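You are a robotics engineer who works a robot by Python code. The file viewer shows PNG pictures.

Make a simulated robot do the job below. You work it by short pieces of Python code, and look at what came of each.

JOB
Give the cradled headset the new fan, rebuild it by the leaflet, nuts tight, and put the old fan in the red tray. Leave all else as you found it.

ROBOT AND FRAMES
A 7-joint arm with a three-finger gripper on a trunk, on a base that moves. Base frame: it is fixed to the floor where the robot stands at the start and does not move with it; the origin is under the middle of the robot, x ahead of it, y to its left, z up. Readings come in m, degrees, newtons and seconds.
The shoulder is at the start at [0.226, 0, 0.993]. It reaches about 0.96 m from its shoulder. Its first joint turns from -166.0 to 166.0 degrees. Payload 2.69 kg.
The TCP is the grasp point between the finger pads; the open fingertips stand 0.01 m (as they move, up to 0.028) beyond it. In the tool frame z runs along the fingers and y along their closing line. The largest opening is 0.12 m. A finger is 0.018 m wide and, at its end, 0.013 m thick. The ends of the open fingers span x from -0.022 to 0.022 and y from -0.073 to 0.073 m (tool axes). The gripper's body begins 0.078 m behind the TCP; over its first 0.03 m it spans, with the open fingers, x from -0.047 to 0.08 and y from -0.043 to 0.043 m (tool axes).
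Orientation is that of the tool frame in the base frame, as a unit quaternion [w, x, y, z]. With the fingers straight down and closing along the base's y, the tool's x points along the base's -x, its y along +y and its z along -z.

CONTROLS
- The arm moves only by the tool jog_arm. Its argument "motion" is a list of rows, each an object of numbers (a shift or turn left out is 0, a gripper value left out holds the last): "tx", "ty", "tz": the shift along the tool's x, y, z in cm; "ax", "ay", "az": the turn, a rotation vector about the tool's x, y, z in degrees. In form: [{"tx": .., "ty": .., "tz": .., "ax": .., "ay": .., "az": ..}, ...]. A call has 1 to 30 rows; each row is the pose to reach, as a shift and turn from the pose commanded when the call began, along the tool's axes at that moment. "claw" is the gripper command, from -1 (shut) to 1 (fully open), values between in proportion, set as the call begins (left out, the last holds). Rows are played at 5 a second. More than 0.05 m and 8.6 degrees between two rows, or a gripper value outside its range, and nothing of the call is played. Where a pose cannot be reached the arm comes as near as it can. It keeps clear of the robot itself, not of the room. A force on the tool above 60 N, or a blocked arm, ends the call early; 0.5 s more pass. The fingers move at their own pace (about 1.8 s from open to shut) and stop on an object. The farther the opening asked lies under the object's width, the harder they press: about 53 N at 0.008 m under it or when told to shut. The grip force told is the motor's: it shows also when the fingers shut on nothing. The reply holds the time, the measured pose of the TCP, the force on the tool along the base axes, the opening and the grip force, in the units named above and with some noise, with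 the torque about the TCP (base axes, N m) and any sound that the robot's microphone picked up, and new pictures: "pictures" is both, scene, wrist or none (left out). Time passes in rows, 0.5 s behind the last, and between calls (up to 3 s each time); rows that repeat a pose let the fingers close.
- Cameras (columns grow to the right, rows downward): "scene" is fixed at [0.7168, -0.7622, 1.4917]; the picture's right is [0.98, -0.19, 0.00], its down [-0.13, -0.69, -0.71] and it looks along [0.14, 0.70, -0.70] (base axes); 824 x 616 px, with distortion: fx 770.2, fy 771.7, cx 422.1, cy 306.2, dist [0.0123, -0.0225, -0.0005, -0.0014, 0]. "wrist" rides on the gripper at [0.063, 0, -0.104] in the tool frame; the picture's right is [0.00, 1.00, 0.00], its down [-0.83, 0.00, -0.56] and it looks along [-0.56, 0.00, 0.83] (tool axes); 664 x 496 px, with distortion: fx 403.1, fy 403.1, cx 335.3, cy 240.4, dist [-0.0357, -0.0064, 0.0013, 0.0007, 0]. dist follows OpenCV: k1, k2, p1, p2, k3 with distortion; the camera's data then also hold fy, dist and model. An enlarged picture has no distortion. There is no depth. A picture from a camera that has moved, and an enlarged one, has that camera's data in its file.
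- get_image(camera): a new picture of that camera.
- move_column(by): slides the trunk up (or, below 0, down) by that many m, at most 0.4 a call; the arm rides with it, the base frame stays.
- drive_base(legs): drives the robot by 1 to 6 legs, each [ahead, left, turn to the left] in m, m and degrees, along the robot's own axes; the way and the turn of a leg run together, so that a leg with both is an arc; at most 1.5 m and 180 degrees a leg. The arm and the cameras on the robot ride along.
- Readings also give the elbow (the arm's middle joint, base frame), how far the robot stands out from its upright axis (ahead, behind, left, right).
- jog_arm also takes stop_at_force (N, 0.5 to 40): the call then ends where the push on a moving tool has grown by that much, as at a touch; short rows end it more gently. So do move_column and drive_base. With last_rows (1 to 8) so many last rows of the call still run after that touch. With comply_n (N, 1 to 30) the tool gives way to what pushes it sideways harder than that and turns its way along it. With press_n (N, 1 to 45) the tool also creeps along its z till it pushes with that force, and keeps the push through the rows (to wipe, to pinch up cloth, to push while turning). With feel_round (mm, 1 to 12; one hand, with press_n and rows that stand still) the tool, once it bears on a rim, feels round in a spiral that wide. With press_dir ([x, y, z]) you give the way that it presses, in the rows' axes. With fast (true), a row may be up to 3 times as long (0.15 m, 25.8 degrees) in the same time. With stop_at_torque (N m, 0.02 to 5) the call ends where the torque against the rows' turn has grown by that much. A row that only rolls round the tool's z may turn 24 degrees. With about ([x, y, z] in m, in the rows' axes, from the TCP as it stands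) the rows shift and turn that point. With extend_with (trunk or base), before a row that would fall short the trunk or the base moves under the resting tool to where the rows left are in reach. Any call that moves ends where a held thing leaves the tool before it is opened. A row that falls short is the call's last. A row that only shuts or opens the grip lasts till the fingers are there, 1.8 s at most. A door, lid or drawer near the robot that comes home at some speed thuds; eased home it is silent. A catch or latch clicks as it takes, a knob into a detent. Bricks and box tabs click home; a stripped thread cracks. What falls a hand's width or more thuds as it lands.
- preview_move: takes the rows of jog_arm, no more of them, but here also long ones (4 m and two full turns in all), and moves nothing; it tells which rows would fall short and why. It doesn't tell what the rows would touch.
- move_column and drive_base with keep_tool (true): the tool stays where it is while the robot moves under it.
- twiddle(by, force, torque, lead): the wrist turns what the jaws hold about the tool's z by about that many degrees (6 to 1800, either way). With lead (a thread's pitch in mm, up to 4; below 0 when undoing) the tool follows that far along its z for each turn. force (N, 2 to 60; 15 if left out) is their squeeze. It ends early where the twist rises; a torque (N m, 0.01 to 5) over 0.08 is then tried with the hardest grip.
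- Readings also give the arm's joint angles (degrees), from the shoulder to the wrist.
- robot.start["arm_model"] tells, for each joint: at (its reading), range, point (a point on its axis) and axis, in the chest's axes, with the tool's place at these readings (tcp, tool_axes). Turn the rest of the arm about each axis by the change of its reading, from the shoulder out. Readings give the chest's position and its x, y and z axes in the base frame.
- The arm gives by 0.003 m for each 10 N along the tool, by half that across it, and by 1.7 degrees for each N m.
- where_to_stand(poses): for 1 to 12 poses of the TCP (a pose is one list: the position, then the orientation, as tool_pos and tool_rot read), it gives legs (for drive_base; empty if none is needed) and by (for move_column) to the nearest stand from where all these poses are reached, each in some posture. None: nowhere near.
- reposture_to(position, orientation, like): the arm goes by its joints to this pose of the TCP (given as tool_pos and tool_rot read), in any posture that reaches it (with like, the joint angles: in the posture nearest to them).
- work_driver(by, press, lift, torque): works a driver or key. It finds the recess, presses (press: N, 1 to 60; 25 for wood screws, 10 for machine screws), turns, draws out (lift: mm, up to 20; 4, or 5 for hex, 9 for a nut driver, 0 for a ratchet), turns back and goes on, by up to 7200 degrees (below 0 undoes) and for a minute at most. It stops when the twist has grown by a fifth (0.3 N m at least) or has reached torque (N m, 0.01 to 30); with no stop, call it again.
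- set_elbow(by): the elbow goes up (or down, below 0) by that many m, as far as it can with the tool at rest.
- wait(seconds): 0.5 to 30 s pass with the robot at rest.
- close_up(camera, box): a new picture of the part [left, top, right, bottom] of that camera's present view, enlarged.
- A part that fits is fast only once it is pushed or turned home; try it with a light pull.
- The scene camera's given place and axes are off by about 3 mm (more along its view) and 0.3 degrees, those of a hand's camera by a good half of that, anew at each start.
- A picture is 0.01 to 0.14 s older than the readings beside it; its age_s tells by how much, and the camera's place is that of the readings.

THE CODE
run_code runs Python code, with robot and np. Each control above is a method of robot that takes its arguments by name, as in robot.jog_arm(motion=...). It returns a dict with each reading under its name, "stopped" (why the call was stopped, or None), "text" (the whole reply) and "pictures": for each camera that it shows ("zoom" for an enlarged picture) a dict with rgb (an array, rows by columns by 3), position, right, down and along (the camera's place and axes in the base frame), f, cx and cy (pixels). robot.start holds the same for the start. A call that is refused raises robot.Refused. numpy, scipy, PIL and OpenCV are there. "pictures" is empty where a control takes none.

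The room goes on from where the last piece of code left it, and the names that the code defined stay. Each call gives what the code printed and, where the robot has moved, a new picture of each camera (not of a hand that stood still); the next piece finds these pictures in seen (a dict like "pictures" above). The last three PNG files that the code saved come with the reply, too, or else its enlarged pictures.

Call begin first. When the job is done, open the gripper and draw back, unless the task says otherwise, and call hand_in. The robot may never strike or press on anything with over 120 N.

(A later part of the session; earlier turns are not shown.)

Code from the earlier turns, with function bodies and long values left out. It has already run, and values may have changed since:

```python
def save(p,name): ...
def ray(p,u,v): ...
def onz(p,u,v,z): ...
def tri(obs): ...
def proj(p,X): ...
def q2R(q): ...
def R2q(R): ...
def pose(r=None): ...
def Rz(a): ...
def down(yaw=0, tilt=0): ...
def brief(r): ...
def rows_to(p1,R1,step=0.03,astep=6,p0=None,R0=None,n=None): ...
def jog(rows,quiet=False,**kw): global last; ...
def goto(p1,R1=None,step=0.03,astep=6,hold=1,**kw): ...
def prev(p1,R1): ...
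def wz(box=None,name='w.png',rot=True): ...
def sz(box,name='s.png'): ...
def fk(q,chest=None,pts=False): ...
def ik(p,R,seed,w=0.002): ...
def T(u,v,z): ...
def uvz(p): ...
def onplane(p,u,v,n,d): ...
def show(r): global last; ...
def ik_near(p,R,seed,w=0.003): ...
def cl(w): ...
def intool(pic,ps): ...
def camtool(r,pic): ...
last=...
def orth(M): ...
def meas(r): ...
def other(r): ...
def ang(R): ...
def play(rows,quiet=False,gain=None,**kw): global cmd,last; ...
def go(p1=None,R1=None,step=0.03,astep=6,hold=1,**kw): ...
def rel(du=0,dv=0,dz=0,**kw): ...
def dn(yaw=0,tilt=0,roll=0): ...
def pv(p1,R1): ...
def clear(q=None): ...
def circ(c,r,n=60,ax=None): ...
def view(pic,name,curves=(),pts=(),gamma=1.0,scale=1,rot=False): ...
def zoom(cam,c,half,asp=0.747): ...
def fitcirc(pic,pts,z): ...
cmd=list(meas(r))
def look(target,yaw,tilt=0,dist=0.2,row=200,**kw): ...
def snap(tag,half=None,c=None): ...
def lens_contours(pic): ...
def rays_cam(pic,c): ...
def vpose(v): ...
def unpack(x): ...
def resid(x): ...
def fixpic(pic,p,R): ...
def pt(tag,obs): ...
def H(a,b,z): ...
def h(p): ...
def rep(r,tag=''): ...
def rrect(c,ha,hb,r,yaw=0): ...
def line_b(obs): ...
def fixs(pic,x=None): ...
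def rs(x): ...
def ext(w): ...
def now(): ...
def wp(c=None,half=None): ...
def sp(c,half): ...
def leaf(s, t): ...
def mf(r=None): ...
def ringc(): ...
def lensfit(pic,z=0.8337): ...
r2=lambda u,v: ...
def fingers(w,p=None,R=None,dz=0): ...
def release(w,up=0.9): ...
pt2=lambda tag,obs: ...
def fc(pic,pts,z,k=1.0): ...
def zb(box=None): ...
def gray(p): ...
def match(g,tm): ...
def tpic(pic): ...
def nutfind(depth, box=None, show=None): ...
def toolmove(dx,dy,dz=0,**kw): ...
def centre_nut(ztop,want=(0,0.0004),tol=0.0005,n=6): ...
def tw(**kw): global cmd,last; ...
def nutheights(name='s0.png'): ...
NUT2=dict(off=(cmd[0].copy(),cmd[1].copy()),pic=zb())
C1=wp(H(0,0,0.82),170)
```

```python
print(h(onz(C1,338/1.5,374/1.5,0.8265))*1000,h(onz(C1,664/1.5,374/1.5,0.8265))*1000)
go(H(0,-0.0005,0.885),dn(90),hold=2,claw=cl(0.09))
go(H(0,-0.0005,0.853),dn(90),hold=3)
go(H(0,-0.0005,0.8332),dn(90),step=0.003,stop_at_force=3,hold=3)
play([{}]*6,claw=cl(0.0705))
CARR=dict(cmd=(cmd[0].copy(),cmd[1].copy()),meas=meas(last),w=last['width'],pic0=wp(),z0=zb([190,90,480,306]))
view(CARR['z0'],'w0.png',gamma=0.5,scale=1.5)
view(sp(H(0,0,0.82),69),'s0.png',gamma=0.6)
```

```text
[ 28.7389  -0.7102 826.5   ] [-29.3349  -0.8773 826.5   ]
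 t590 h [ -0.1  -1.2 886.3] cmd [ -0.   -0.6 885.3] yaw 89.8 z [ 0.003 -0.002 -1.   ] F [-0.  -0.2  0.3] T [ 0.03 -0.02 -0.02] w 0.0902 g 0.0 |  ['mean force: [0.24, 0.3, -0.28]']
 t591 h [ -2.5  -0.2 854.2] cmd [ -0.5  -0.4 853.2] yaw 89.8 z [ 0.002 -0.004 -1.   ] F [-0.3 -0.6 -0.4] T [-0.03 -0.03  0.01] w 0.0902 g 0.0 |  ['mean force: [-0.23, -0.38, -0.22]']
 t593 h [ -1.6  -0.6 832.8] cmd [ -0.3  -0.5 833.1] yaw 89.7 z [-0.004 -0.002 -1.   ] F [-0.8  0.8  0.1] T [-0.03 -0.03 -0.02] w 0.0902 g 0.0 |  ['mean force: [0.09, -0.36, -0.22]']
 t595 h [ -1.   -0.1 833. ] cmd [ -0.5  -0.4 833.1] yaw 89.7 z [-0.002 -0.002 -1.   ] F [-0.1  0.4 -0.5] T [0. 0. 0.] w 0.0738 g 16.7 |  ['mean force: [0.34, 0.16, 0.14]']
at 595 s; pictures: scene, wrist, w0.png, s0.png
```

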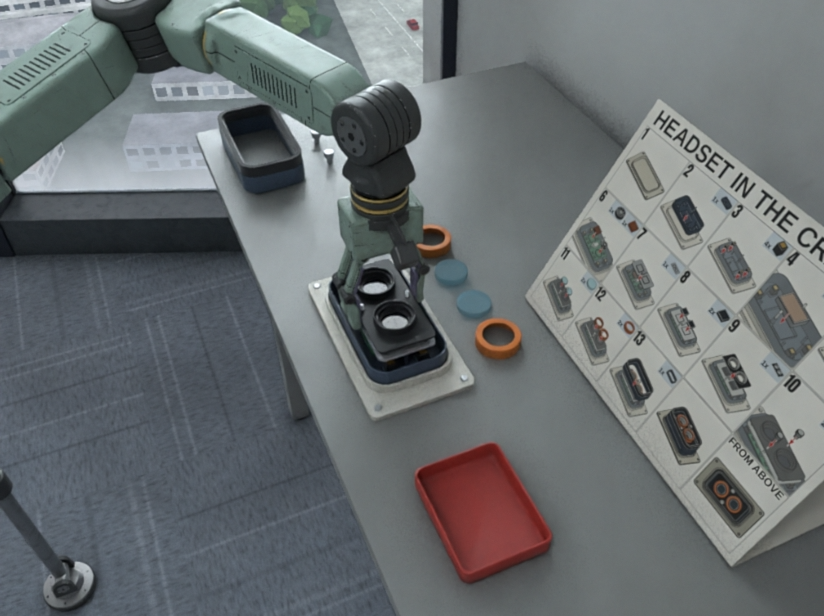

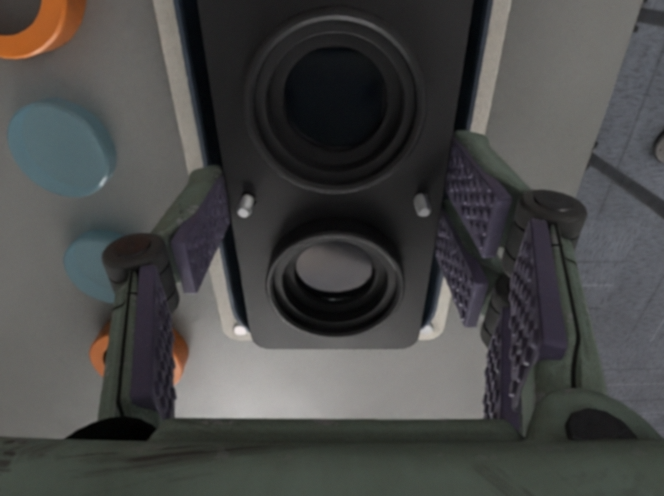

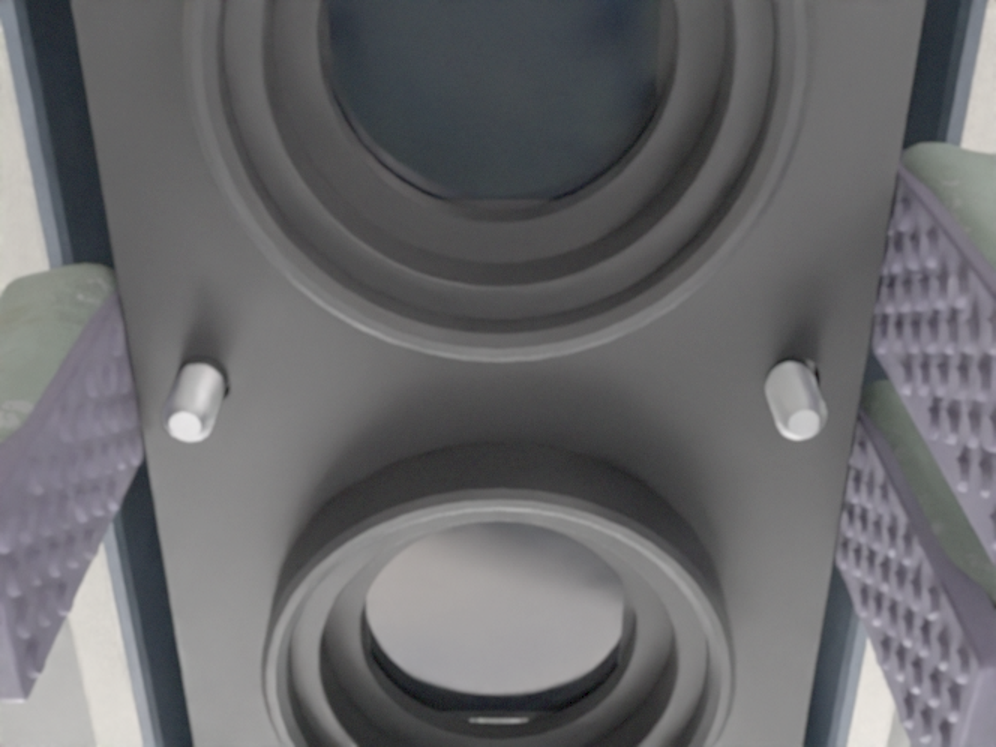

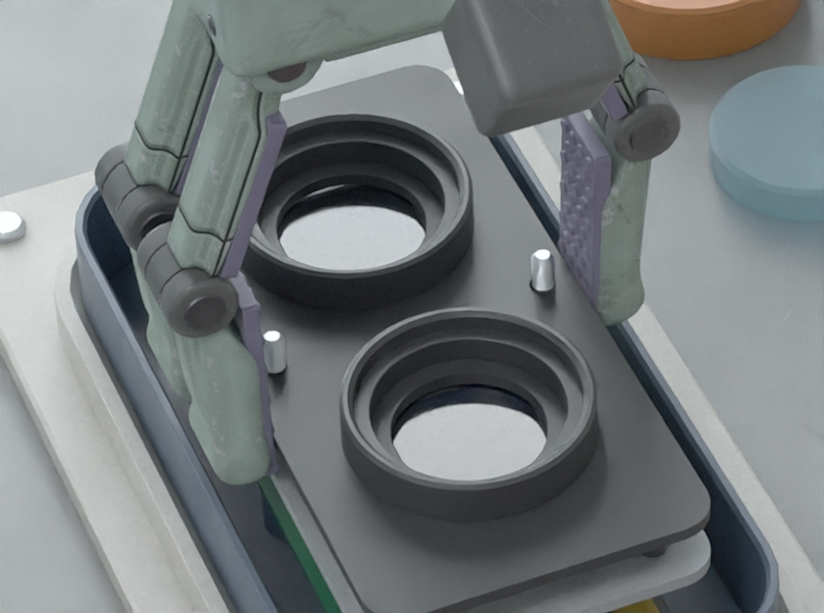

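```python
rel(0,0,0.007,step=0.001,stop_at_force=4,hold=3)
CARR['p7']=wp();CARR['z7']=zb([190,90,480,306]);CARR['q7']=last['joint angles']
if not last['stopped']:
    rel(0,0,0.005,step=0.001,stop_at_force=4,hold=3)
    CARR['p12']=wp();CARR['z12']=zb([190,90,480,306]);CARR['s12']=sp(H(0,0,0.82),69)
    view(CARR['z12'],'w0.png',gamma=0.5,scale=1.5)
    rel(0,0,0.03,step=0.005,stop_at_force=4,hold=2)
view(sp(H(0,0,0.82),80),'s0.png',gamma=0.6)
```

```text
t598 h [ -1.2  -0.2 841. ] cmd [ -0.5  -0.4 840.1] yaw 89.7 z [-0.004 -0.003 -1.   ] F [ 0.1 -0.1 -1.1] T [-0.02  0.03 -0.01] w 0.0738 g 16.9 |  ['mean force: [0.23, 0.14, -0.42]']
 t600 h [ -1.2  -0.5 846.2] cmd [ -0.5  -0.4 845.1] yaw 89.7 z [-0.004 -0.003 -1.   ] F [ 0.7  0.9 -0.9] T [-0.04 -0.    0.  ] w 0.0738 g 16.9 |  ['mean force: [0.23, 0.01, -0.4]']
 t602 h [ -1.4   0.1 875.4] cmd [ -0.5  -0.4 875.1] yaw 89.7 z [-0.002 -0.002 -1.   ] F [ 0.2 -0.1  0.5] T [ 0.05 -0.02  0.  ] w 0.0738 g 16.5 |  ['mean force: [-0.11, 0.1, -0.62]']
at 602 s; pictures: scene, wrist, w0.png, s0.png
```

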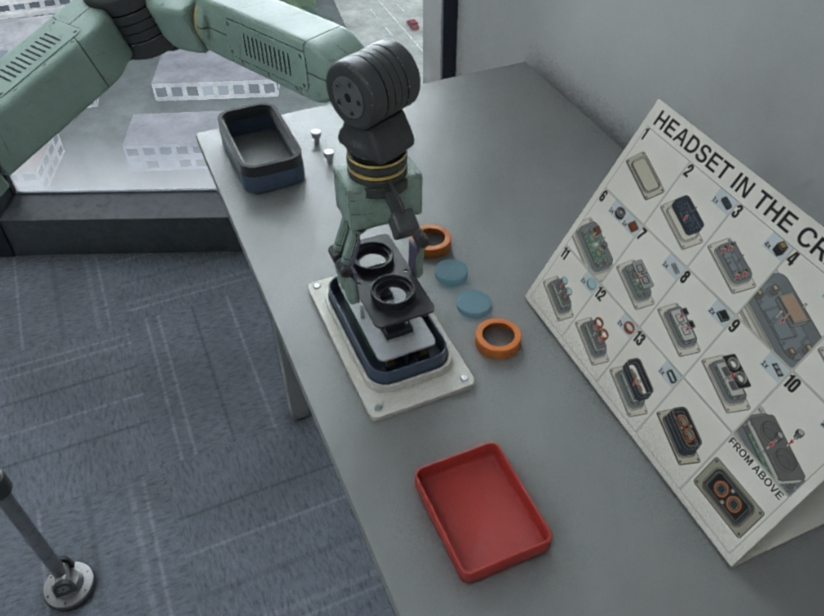

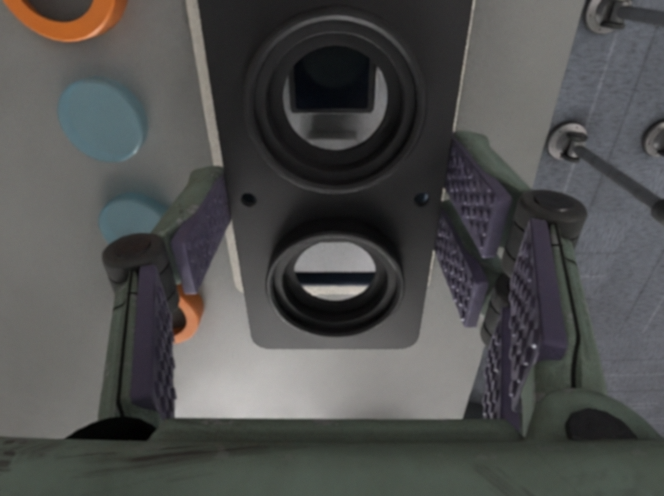

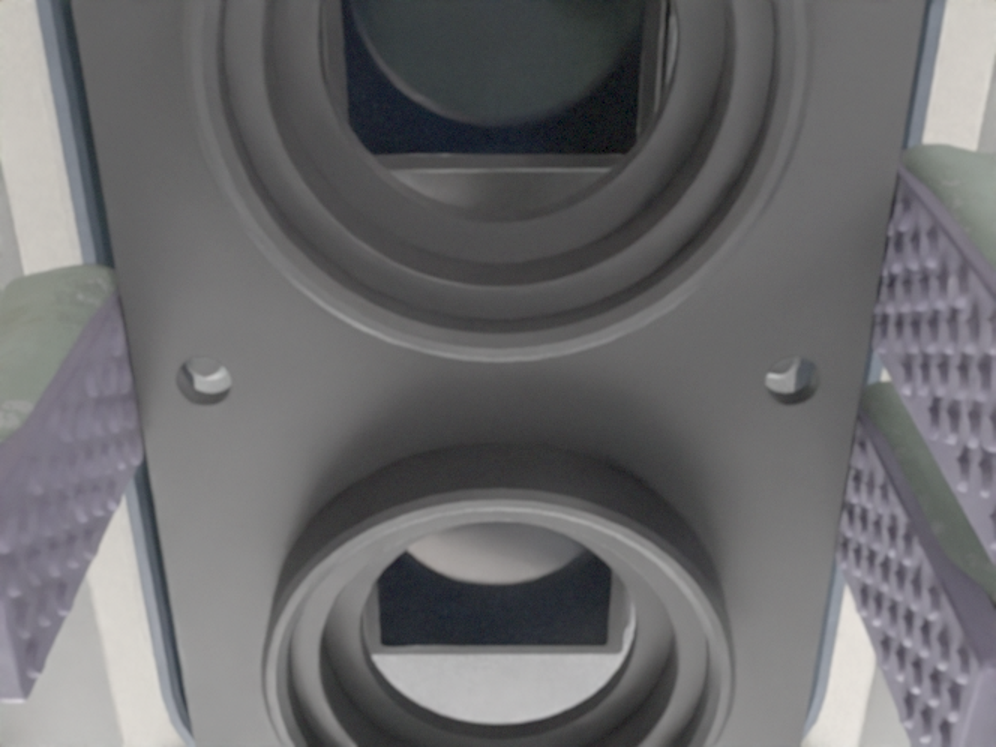

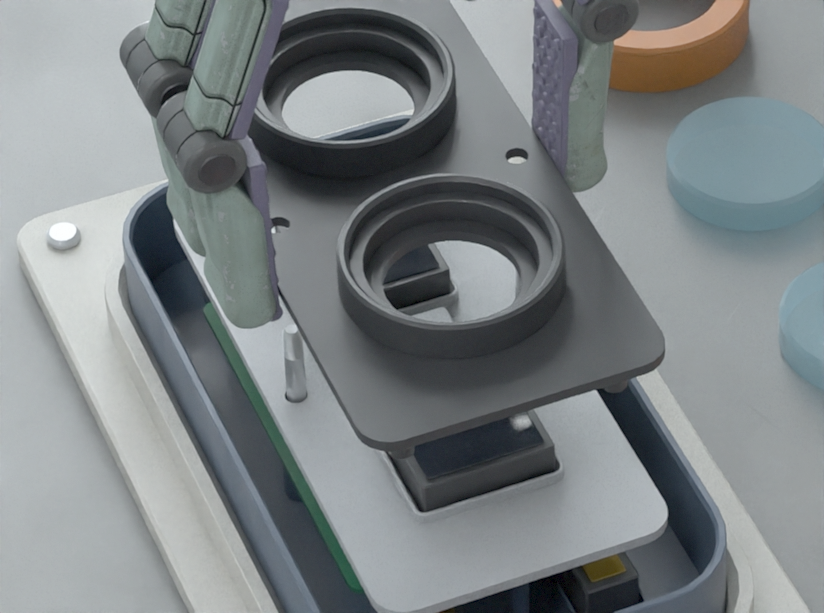

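```python
go(H(-0.055,0.245,0.885),dn(90),step=0.02)
go(H(-0.055,0.245,0.798),dn(90),step=0.015,hold=2)
rel(0,0,-0.016,step=0.0008,stop_at_force=2,hold=0)
CARR['put']=(cmd[0].copy(),cmd[1].copy())
view(sp(H(-0.055,0.245,0.775),80),'s0.png',gamma=0.8)
release(0.09)
look(H(0,0,0.81),90,25,0.21,hold=3,claw=cl(0.095))
C2=wp(H(0,0,0.81),190);view(C2,'w0.png',gamma=0.6,scale=1.5,curves=[rrect(H(0,0,0.8043),0.037,0.077,0.008)])
view(sp(H(0,0,0.80),75),'s1.png',gamma=0.6,scale=1.3)
```

```text
t605 h [-55.7 246.7 884.3] cmd [-55.1 245.3 884.9] yaw 89.7 z [-0.004 -0.001 -1.   ] F [-0.3  0.2 -0.4] T [0.02 0.01 0.02] w 0.0738 g 16.7 |  []
 t606 h [-56.2 245.6 797.9] cmd [-55.2 245.1 798. ] yaw 90.0 z [-0.002 -0.003 -1.   ] F [ 0.7  0.1 -0.8] T [-0.01  0.   -0.02] w 0.0738 g 16.6 |  ['mean force: [0.29, 0.13, -0.36]']
 t610 h [-55.8 245.1 789.7] cmd [-55.8 245.1 789.7] yaw 90.0 z [-0.002 -0.001 -1.   ] F [ 0.1 -0.4  0.5] T [0.08 0.   0.01] w 0.0738 g 16.9 | stopped in row 14: the force on the tool changed by as much as was ask []
 t616 h [  1.9   4.2 901.2] cmd [  0.7   2.4 899.3] yaw 90.1 z [ 0.001 -0.417 -0.909] F [ 0.4 -0.3  0.7] T [-0.04  0.01 -0.03] w 0.0956 g 0.1 |  ['mean force: [0.27, -0.23, 0.36]']
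at 616 s; pictures: scene, wrist, s0.png, w0.png, s1.png
```

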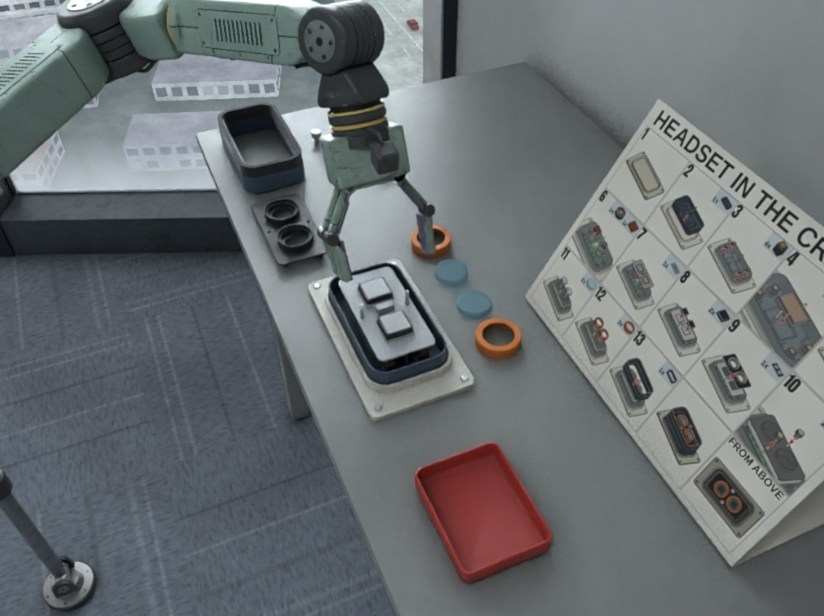

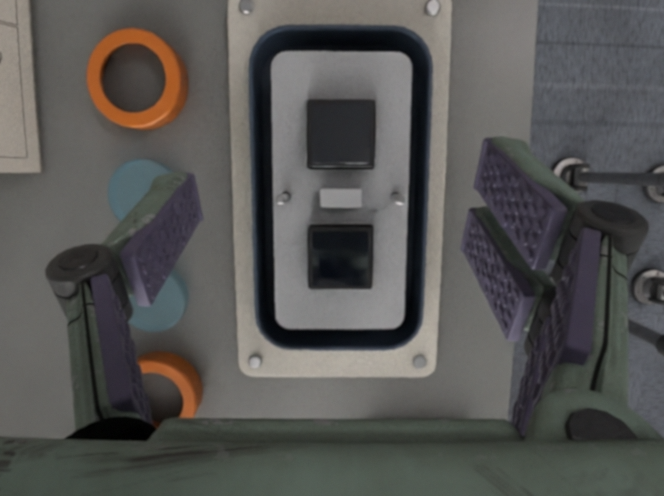

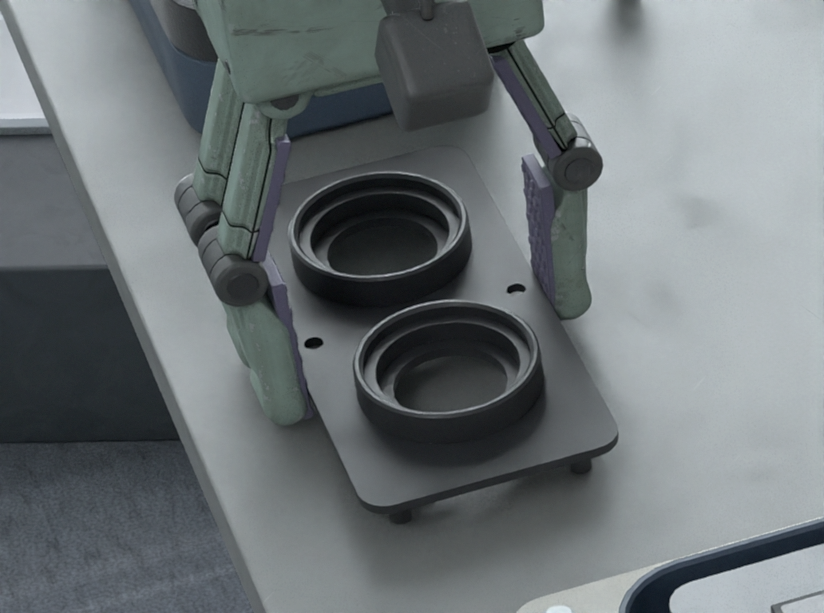

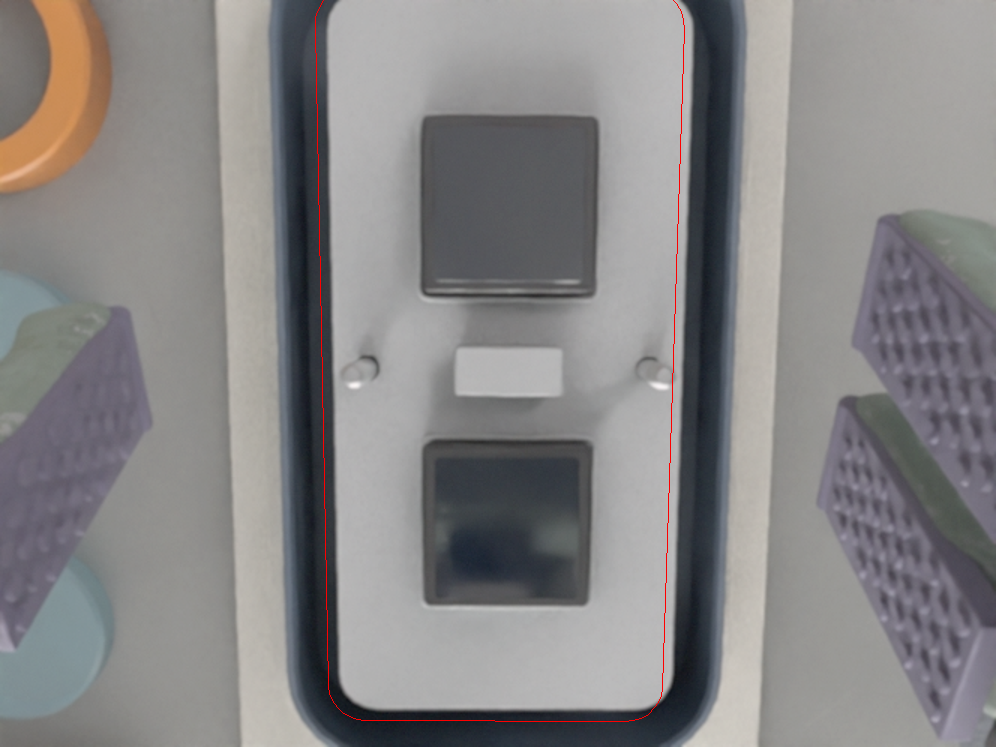

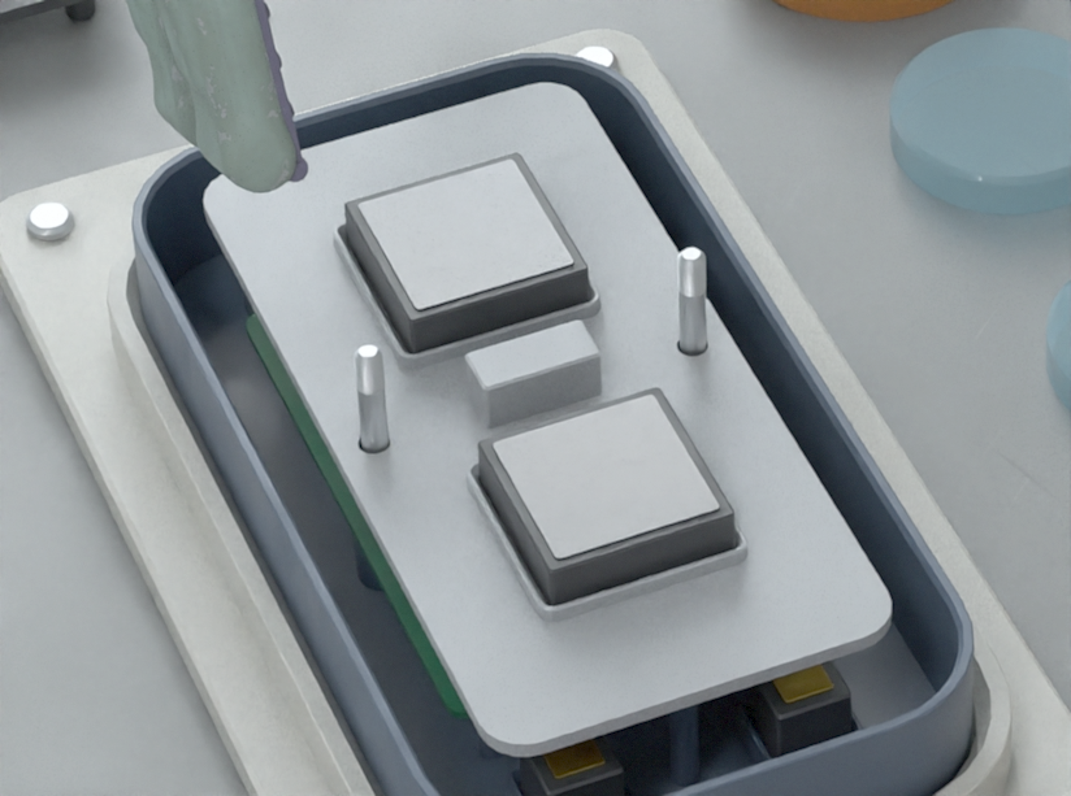

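```python
go(H(-0.0005,-0.0005,0.875),dn(90),hold=2,claw=cl(0.086))
go(H(-0.0005,-0.0005,0.845),dn(90),hold=3)
go(H(-0.0005,-0.0005,0.828),dn(90),step=0.003,stop_at_force=3,hold=3)
rel(0,0,-0.012,step=0.0007,stop_at_force=1.5,hold=0)
print('tips z',now()[0][2]-ext(0.086))
view(sp(H(0,0,0.80),69),'s0.png',gamma=0.6)
view(zb([190,90,480,306]),'w0.png',gamma=0.6,scale=1.5)
```

```text
t617 h [  0.2  -0.3 875.6] cmd [ -0.4  -0.5 875.1] yaw 90.0 z [ 0.003 -0.006 -1.   ] F [ 0.2 -0.2  0.7] T [-0.02  0.03  0.02] w 0.0863 g 0.0 |  ['mean force: [-0.21, 0.13, -0.79]']
 t618 h [  0.7  -0.7 846. ] cmd [ -0.3  -0.5 845.2] yaw 90.0 z [ 0.004 -0.007 -1.   ] F [-0.2 -0.1  0.6] T [ 0.01 -0.03  0.02] w 0.0863 g 0.1 |  ['mean force: [0.09, -0.21, -0.3]']
 t620 h [  0.9  -0.5 827.9] cmd [ -0.2  -0.5 828. ] yaw 90.0 z [ 0.001  0.001 -1.   ] F [-0.1  0.1 -0.4] T [ 0.03 -0.01  0.02] w 0.0863 g 0.1 |  ['mean force: [0.36, -0.05, -0.52]']
 t624 h [  0.2  -0.  820.8] cmd [  0.2  -0.  820.8] yaw 90.0 z [ 0.001  0.001 -1.   ] F [ 0.4  0.7 -0.5] T [-0.01  0.01 -0.01] w 0.0863 g 0.1 | stopped in row 14: the force on the tool changed by as much as was ask []
tips z 0.7988850647157574
at 624 s; pictures: scene, wrist, s0.png, w0.png
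```

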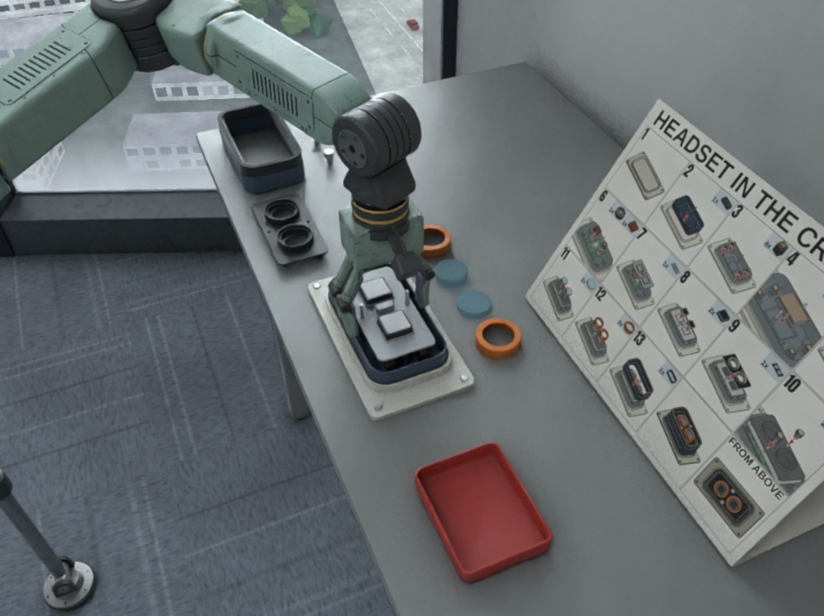

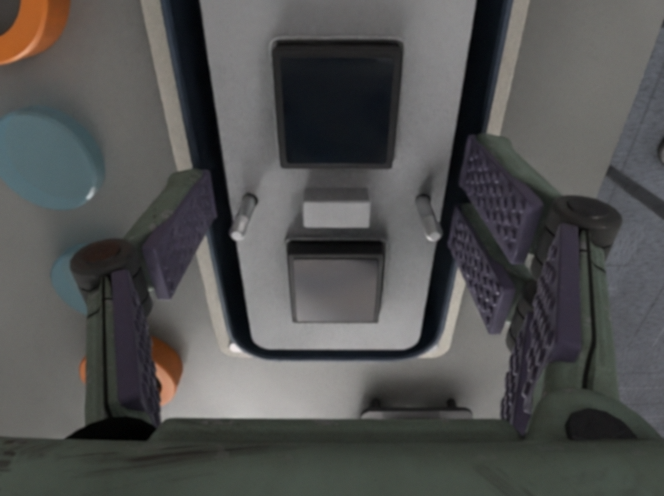

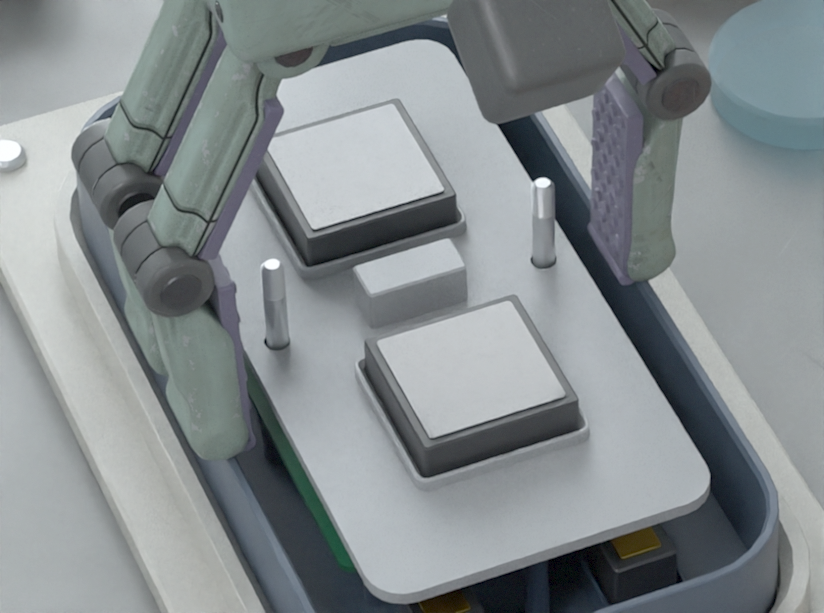

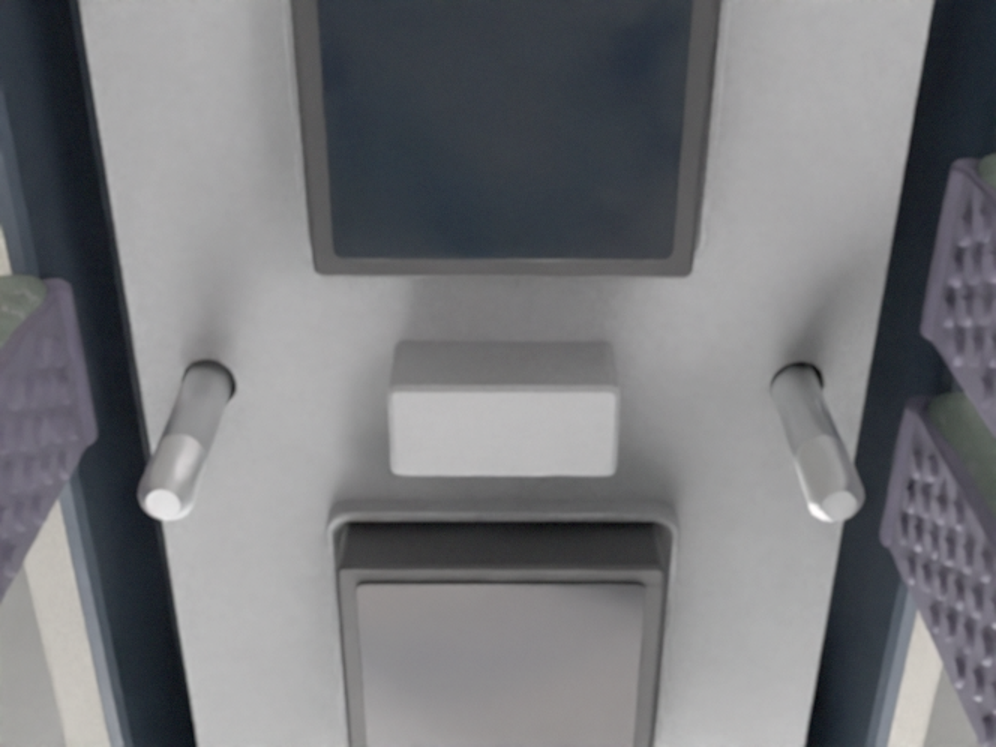

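```python
rel(-0.0005,-0.0005,0.0027,hold=3)
play([{}]*6,claw=cl(0.0695))
PLATE=dict(cmd=(cmd[0].copy(),cmd[1].copy()),meas=meas(last),w=last['width'],pic0=wp(),z0=zb([190,90,480,306]))
rel(0,0,0.005,step=0.001,stop_at_force=4,hold=3)
view(sp(H(0,0,0.805),69),'s0.png',gamma=0.6)
view(zb([190,90,480,306]),'w0.png',gamma=0.6,scale=1.5)
```

```text
t624 h [  0.3  -0.1 822.8] cmd [ -0.3  -0.5 823.5] yaw 90.0 z [ 0.001  0.002 -1.   ] F [ 0.6  0.3 -0.8] T [-0.01  0.01 -0.02] w 0.0863 g 0.0 |  ['mean force: [-0.05, -0.2, 0.02]']
 t626 h [  0.3  -0.1 822.9] cmd [ -0.1  -0.4 823.4] yaw 90.0 z [ 0.001  0.001 -1.   ] F [-0.7  0.7 -0.1] T [ 0.01 -0.   -0.01] w 0.0739 g 25.0 |  ['mean force: [0.05, 0.19, 0.1]']
 t628 h [ -0.8  -1.3 826.6] cmd [ -0.1  -0.4 828.4] yaw 89.9 z [ 0.001  0.001 -1.   ] F [-0.2  0.7  0.1] T [ 0.01 -0.    0.  ] w 0.0739 g 25.1 |  ['mean force: [-0.37, 0.86, -0.84]']
at 629 s; pictures: scene, wrist, s0.png, w0.png
```

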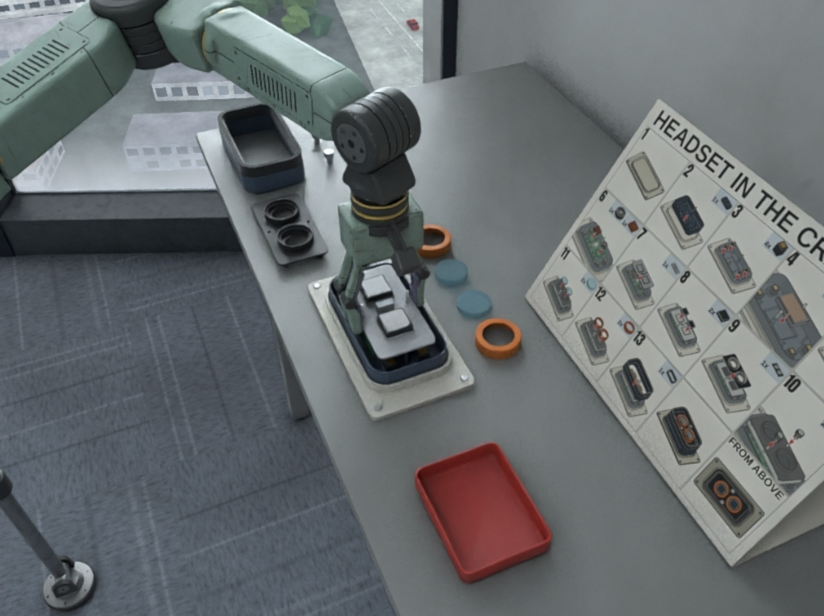

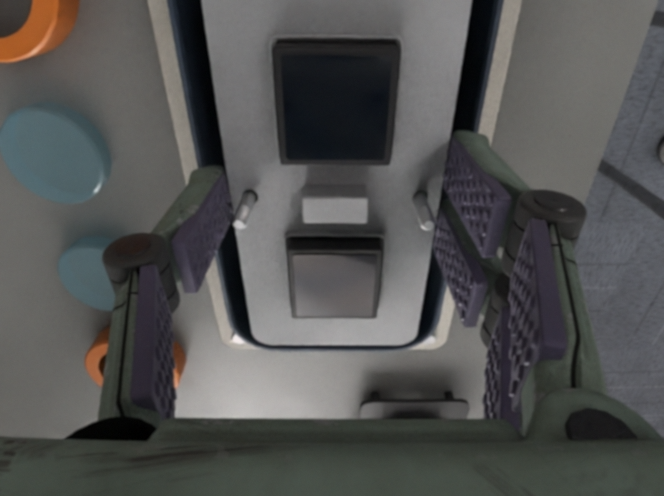

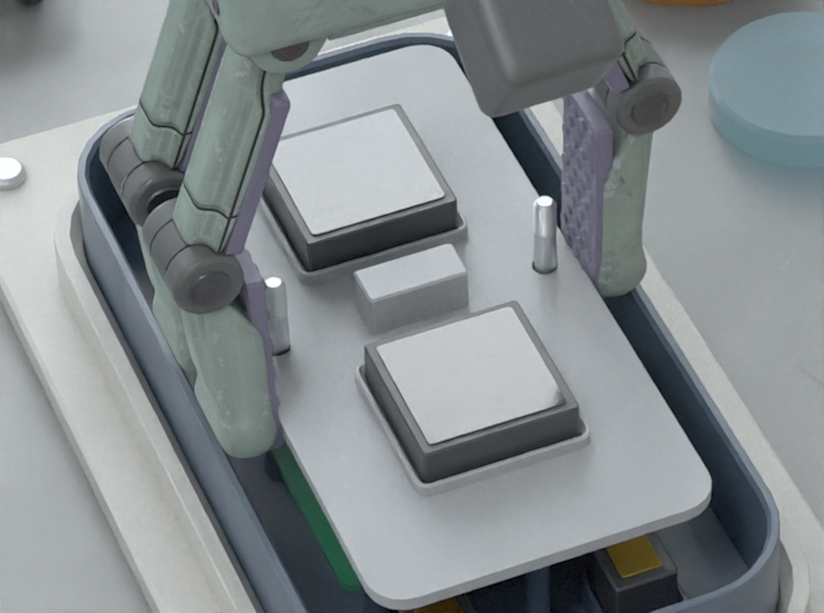

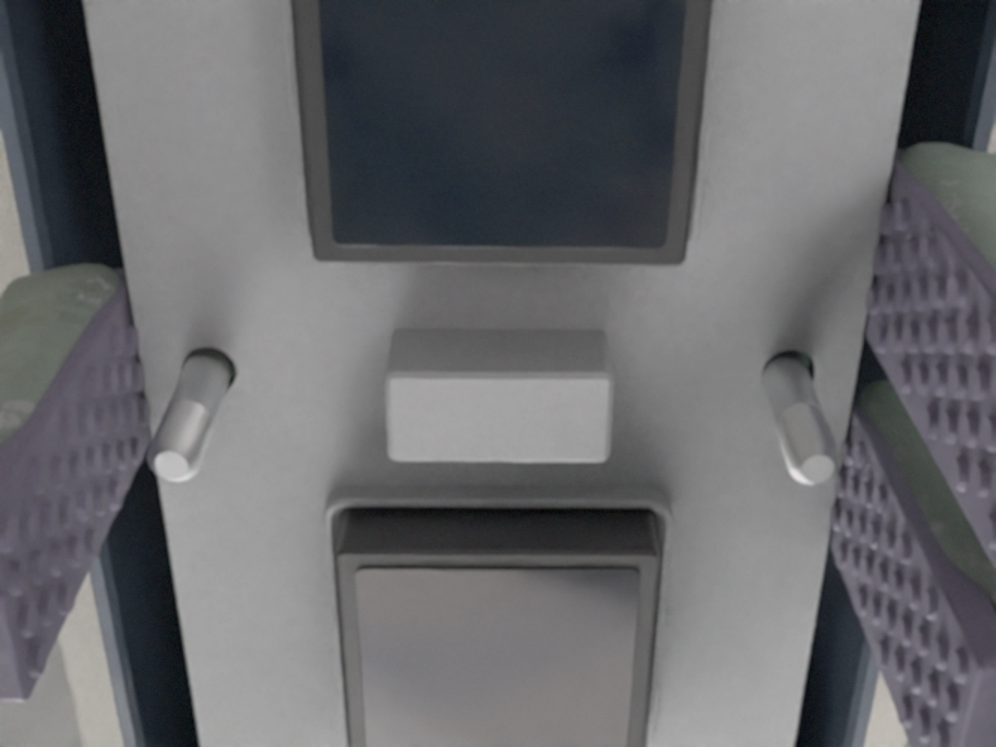

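```python
rel(0,0,0.015,step=0.001,stop_at_force=4,hold=3)
PLATE['p20']=wp();PLATE['z20']=zb([190,90,480,306])
if not last['stopped']:
    rel(0,0,0.005,step=0.001,stop_at_force=4,hold=3)
    PLATE['p25']=wp();PLATE['z25']=zb([190,90,480,306]);PLATE['s25']=sp(H(0,0,0.82),69)
    view(PLATE['z25'],'w0.png',gamma=0.6,scale=1.5)
    rel(0,0,0.02,step=0.004,stop_at_force=4,hold=2)
view(sp(H(0,0,0.82),80),'s0.png',gamma=0.6)
```

```text
t632 h [ -1.7  -0.8 841.9] cmd [ -0.1  -0.4 843.4] yaw 90.0 z [ 0.002  0.001 -1.   ] F [0.4 0.  0.1] T [ 0.01 -0.    0.03] w 0.0739 g 24.7 |  ['mean force: [0.42, 1.11, -1.16]']
 t634 h [ -1.8  -2.  847.7] cmd [ -0.1  -0.4 848.4] yaw 89.9 z [ 0.001  0.001 -1.   ] F [0.3 0.6 1. ] T [ 0.01  0.02 -0.02] w 0.0739 g 24.9 |  ['mean force: [-0.23, 0.23, -0.67]']
 t636 h [ -1.   -0.2 867.8] cmd [ -0.1  -0.4 868.4] yaw 90.0 z [ 0.002  0.001 -1.   ] F [ 0.   0.1 -0.6] T [-0.03 -0.   -0.02] w 0.0739 g 25.5 |  ['mean force: [0.07, 0.38, -0.72]']
at 636 s; pictures: scene, wrist, w0.png, s0.png
```

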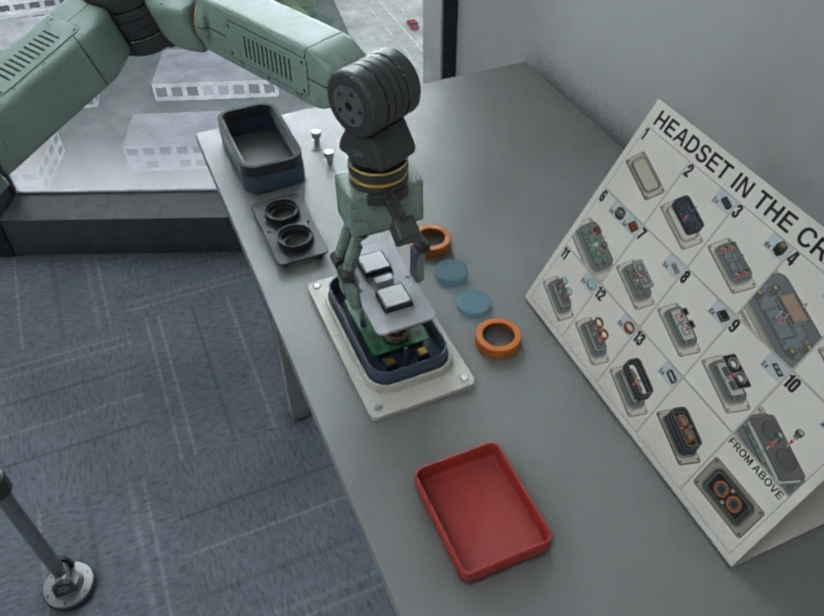

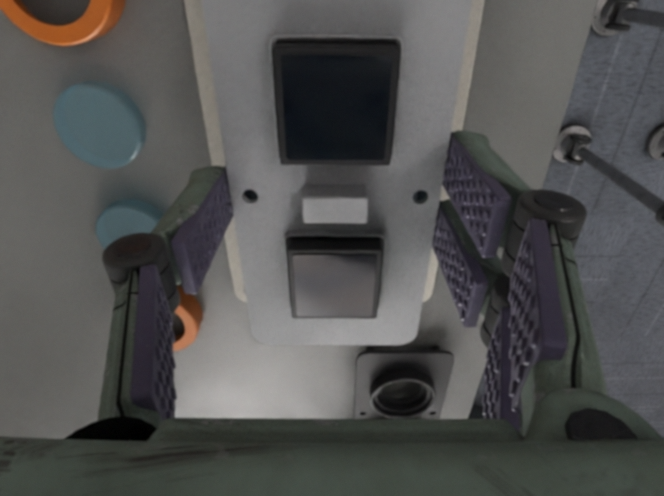

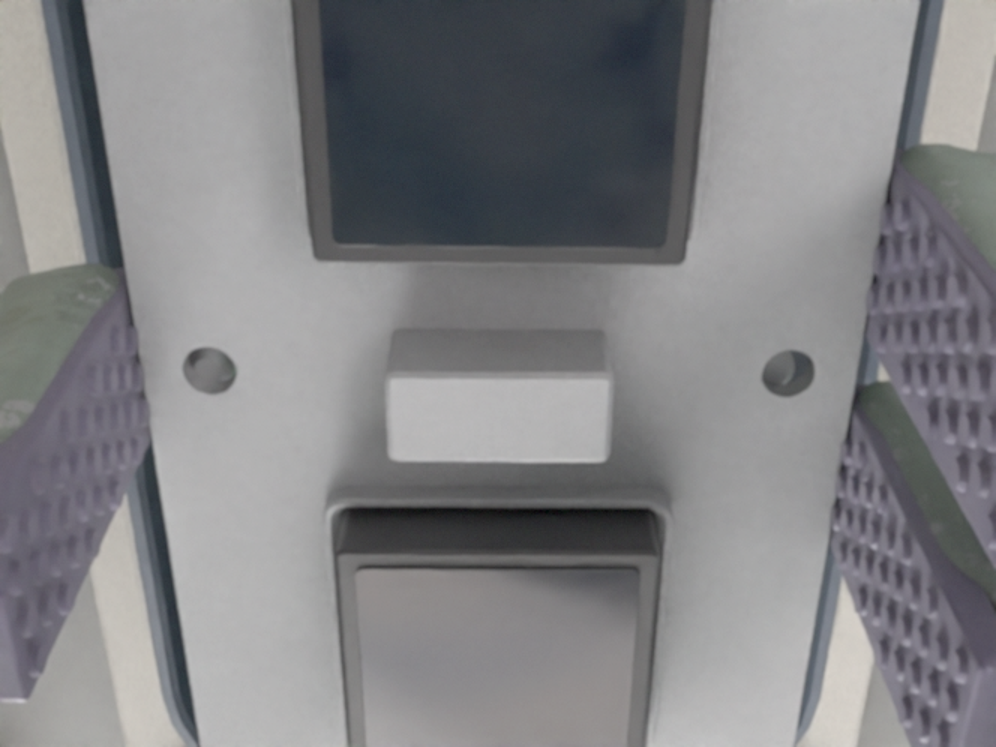

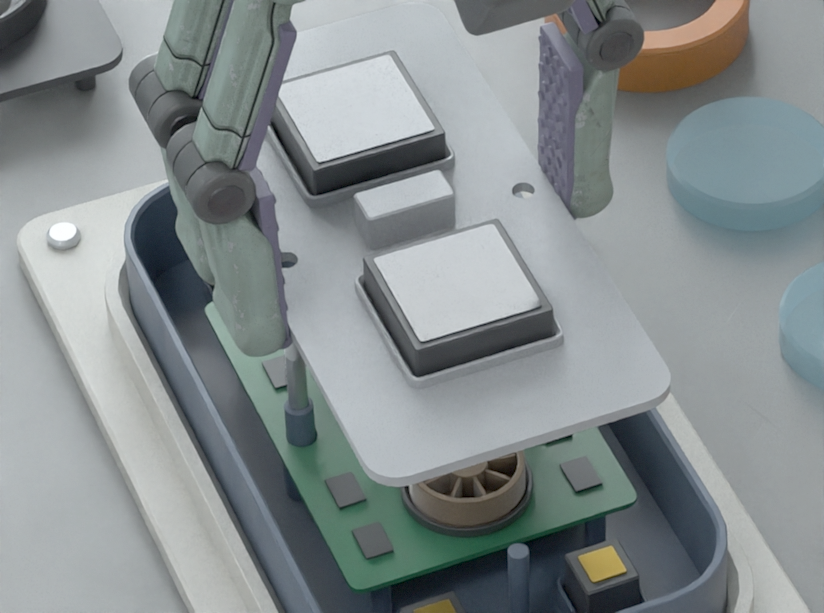

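```python
go(H(-0.0555,0.245,0.868),dn(90),step=0.012)
go(H(-0.0555,0.245,0.814),dn(90),step=0.008,hold=2)
rel(0,0,-0.014,step=0.0007,stop_at_force=1.8,hold=0)
PLATE['put']=(cmd[0].copy(),cmd[1].copy())
view(sp(H(-0.055,0.245,0.785),80),'s0.png',gamma=0.8)
```

```text
t641 h [-55.3 245.1 867.2] cmd [-55.5 245.  867.8] yaw 90.0 z [ 0.001 -0.002 -1.   ] F [ 0.4 -0.7 -1.1] T [-0.03 -0.01  0.02] w 0.0739 g 25.3 |  []
 t643 h [-56.9 244.1 813.8] cmd [-55.8 244.8 814. ] yaw 90.0 z [ 0.002  0.    -1.   ] F [ 0.5  0.2 -0.8] T [-0.01  0.    0.  ] w 0.0739 g 25.5 |  ['mean force: [-0.55, 0.31, -0.56]']
 t646 h [-57.  243.9 806. ] cmd [-57.  243.9 806. ] yaw 90.0 z [ 0.002  0.    -1.   ] F [-0.1  0.1  0.5] T [0.02 0.02 0.01] w 0.0739 g 25.5 | stopped in row 14: the force on the tool changed by as much as was ask []
at 646 s; pictures: scene, wrist, s0.png
```

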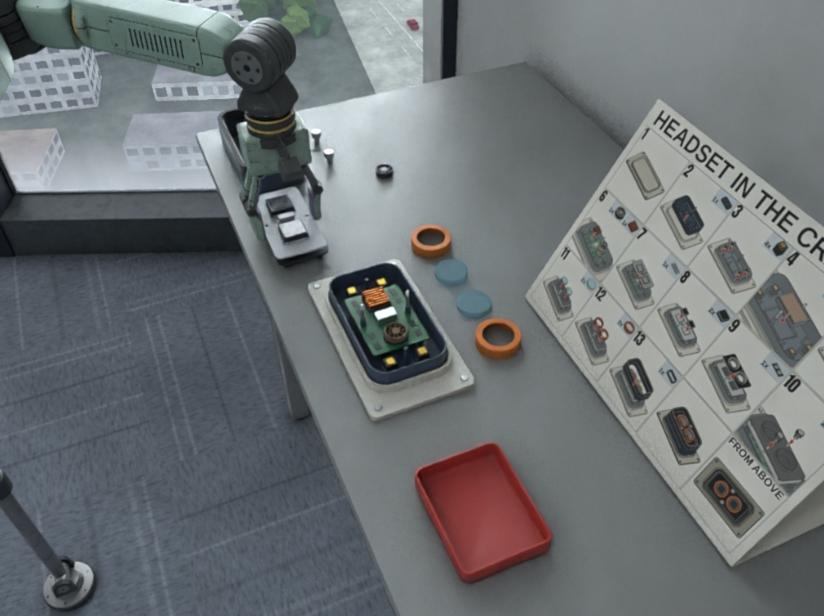

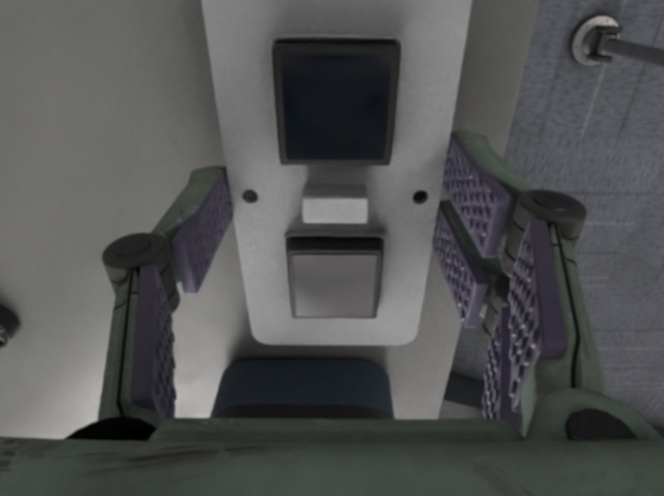

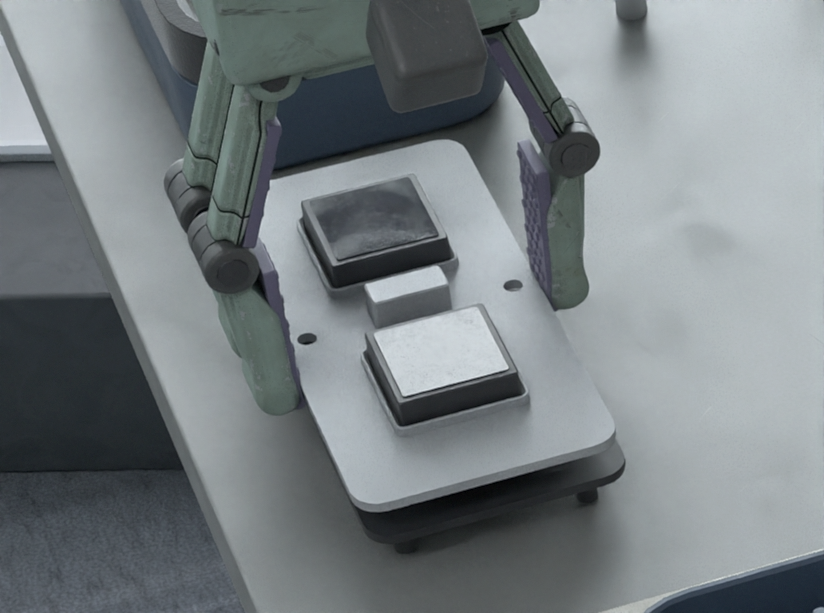

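```python
release(0.09)
look(H(0,0,0.80),90,25,0.21,hold=3,claw=cl(0.095))
D1=wp(H(0,-0.005,0.80),200);view(D1,'w0.png',gamma=0.6,scale=1.5)
D1z=wp(H(0,-0.033,0.80),56);view(D1z,'w1.png',gamma=0.6)
D2=sp(H(0,0,0.795),69);view(D2,'s0.png',gamma=0.6,scale=1.3)
```

```text
t652 h [  0.8   2.4 886.9] cmd [  0.5   2.  888.4] yaw 90.1 z [-0.004 -0.424 -0.906] F [ 0.1 -0.  -0.2] T [-0.01 -0.01  0.01] w 0.0953 g 0.0 |  ['mean force: [0.02, -0.09, 0.27]']
at 652 s; pictures: scene, wrist, w0.png, w1.png, s0.png
```

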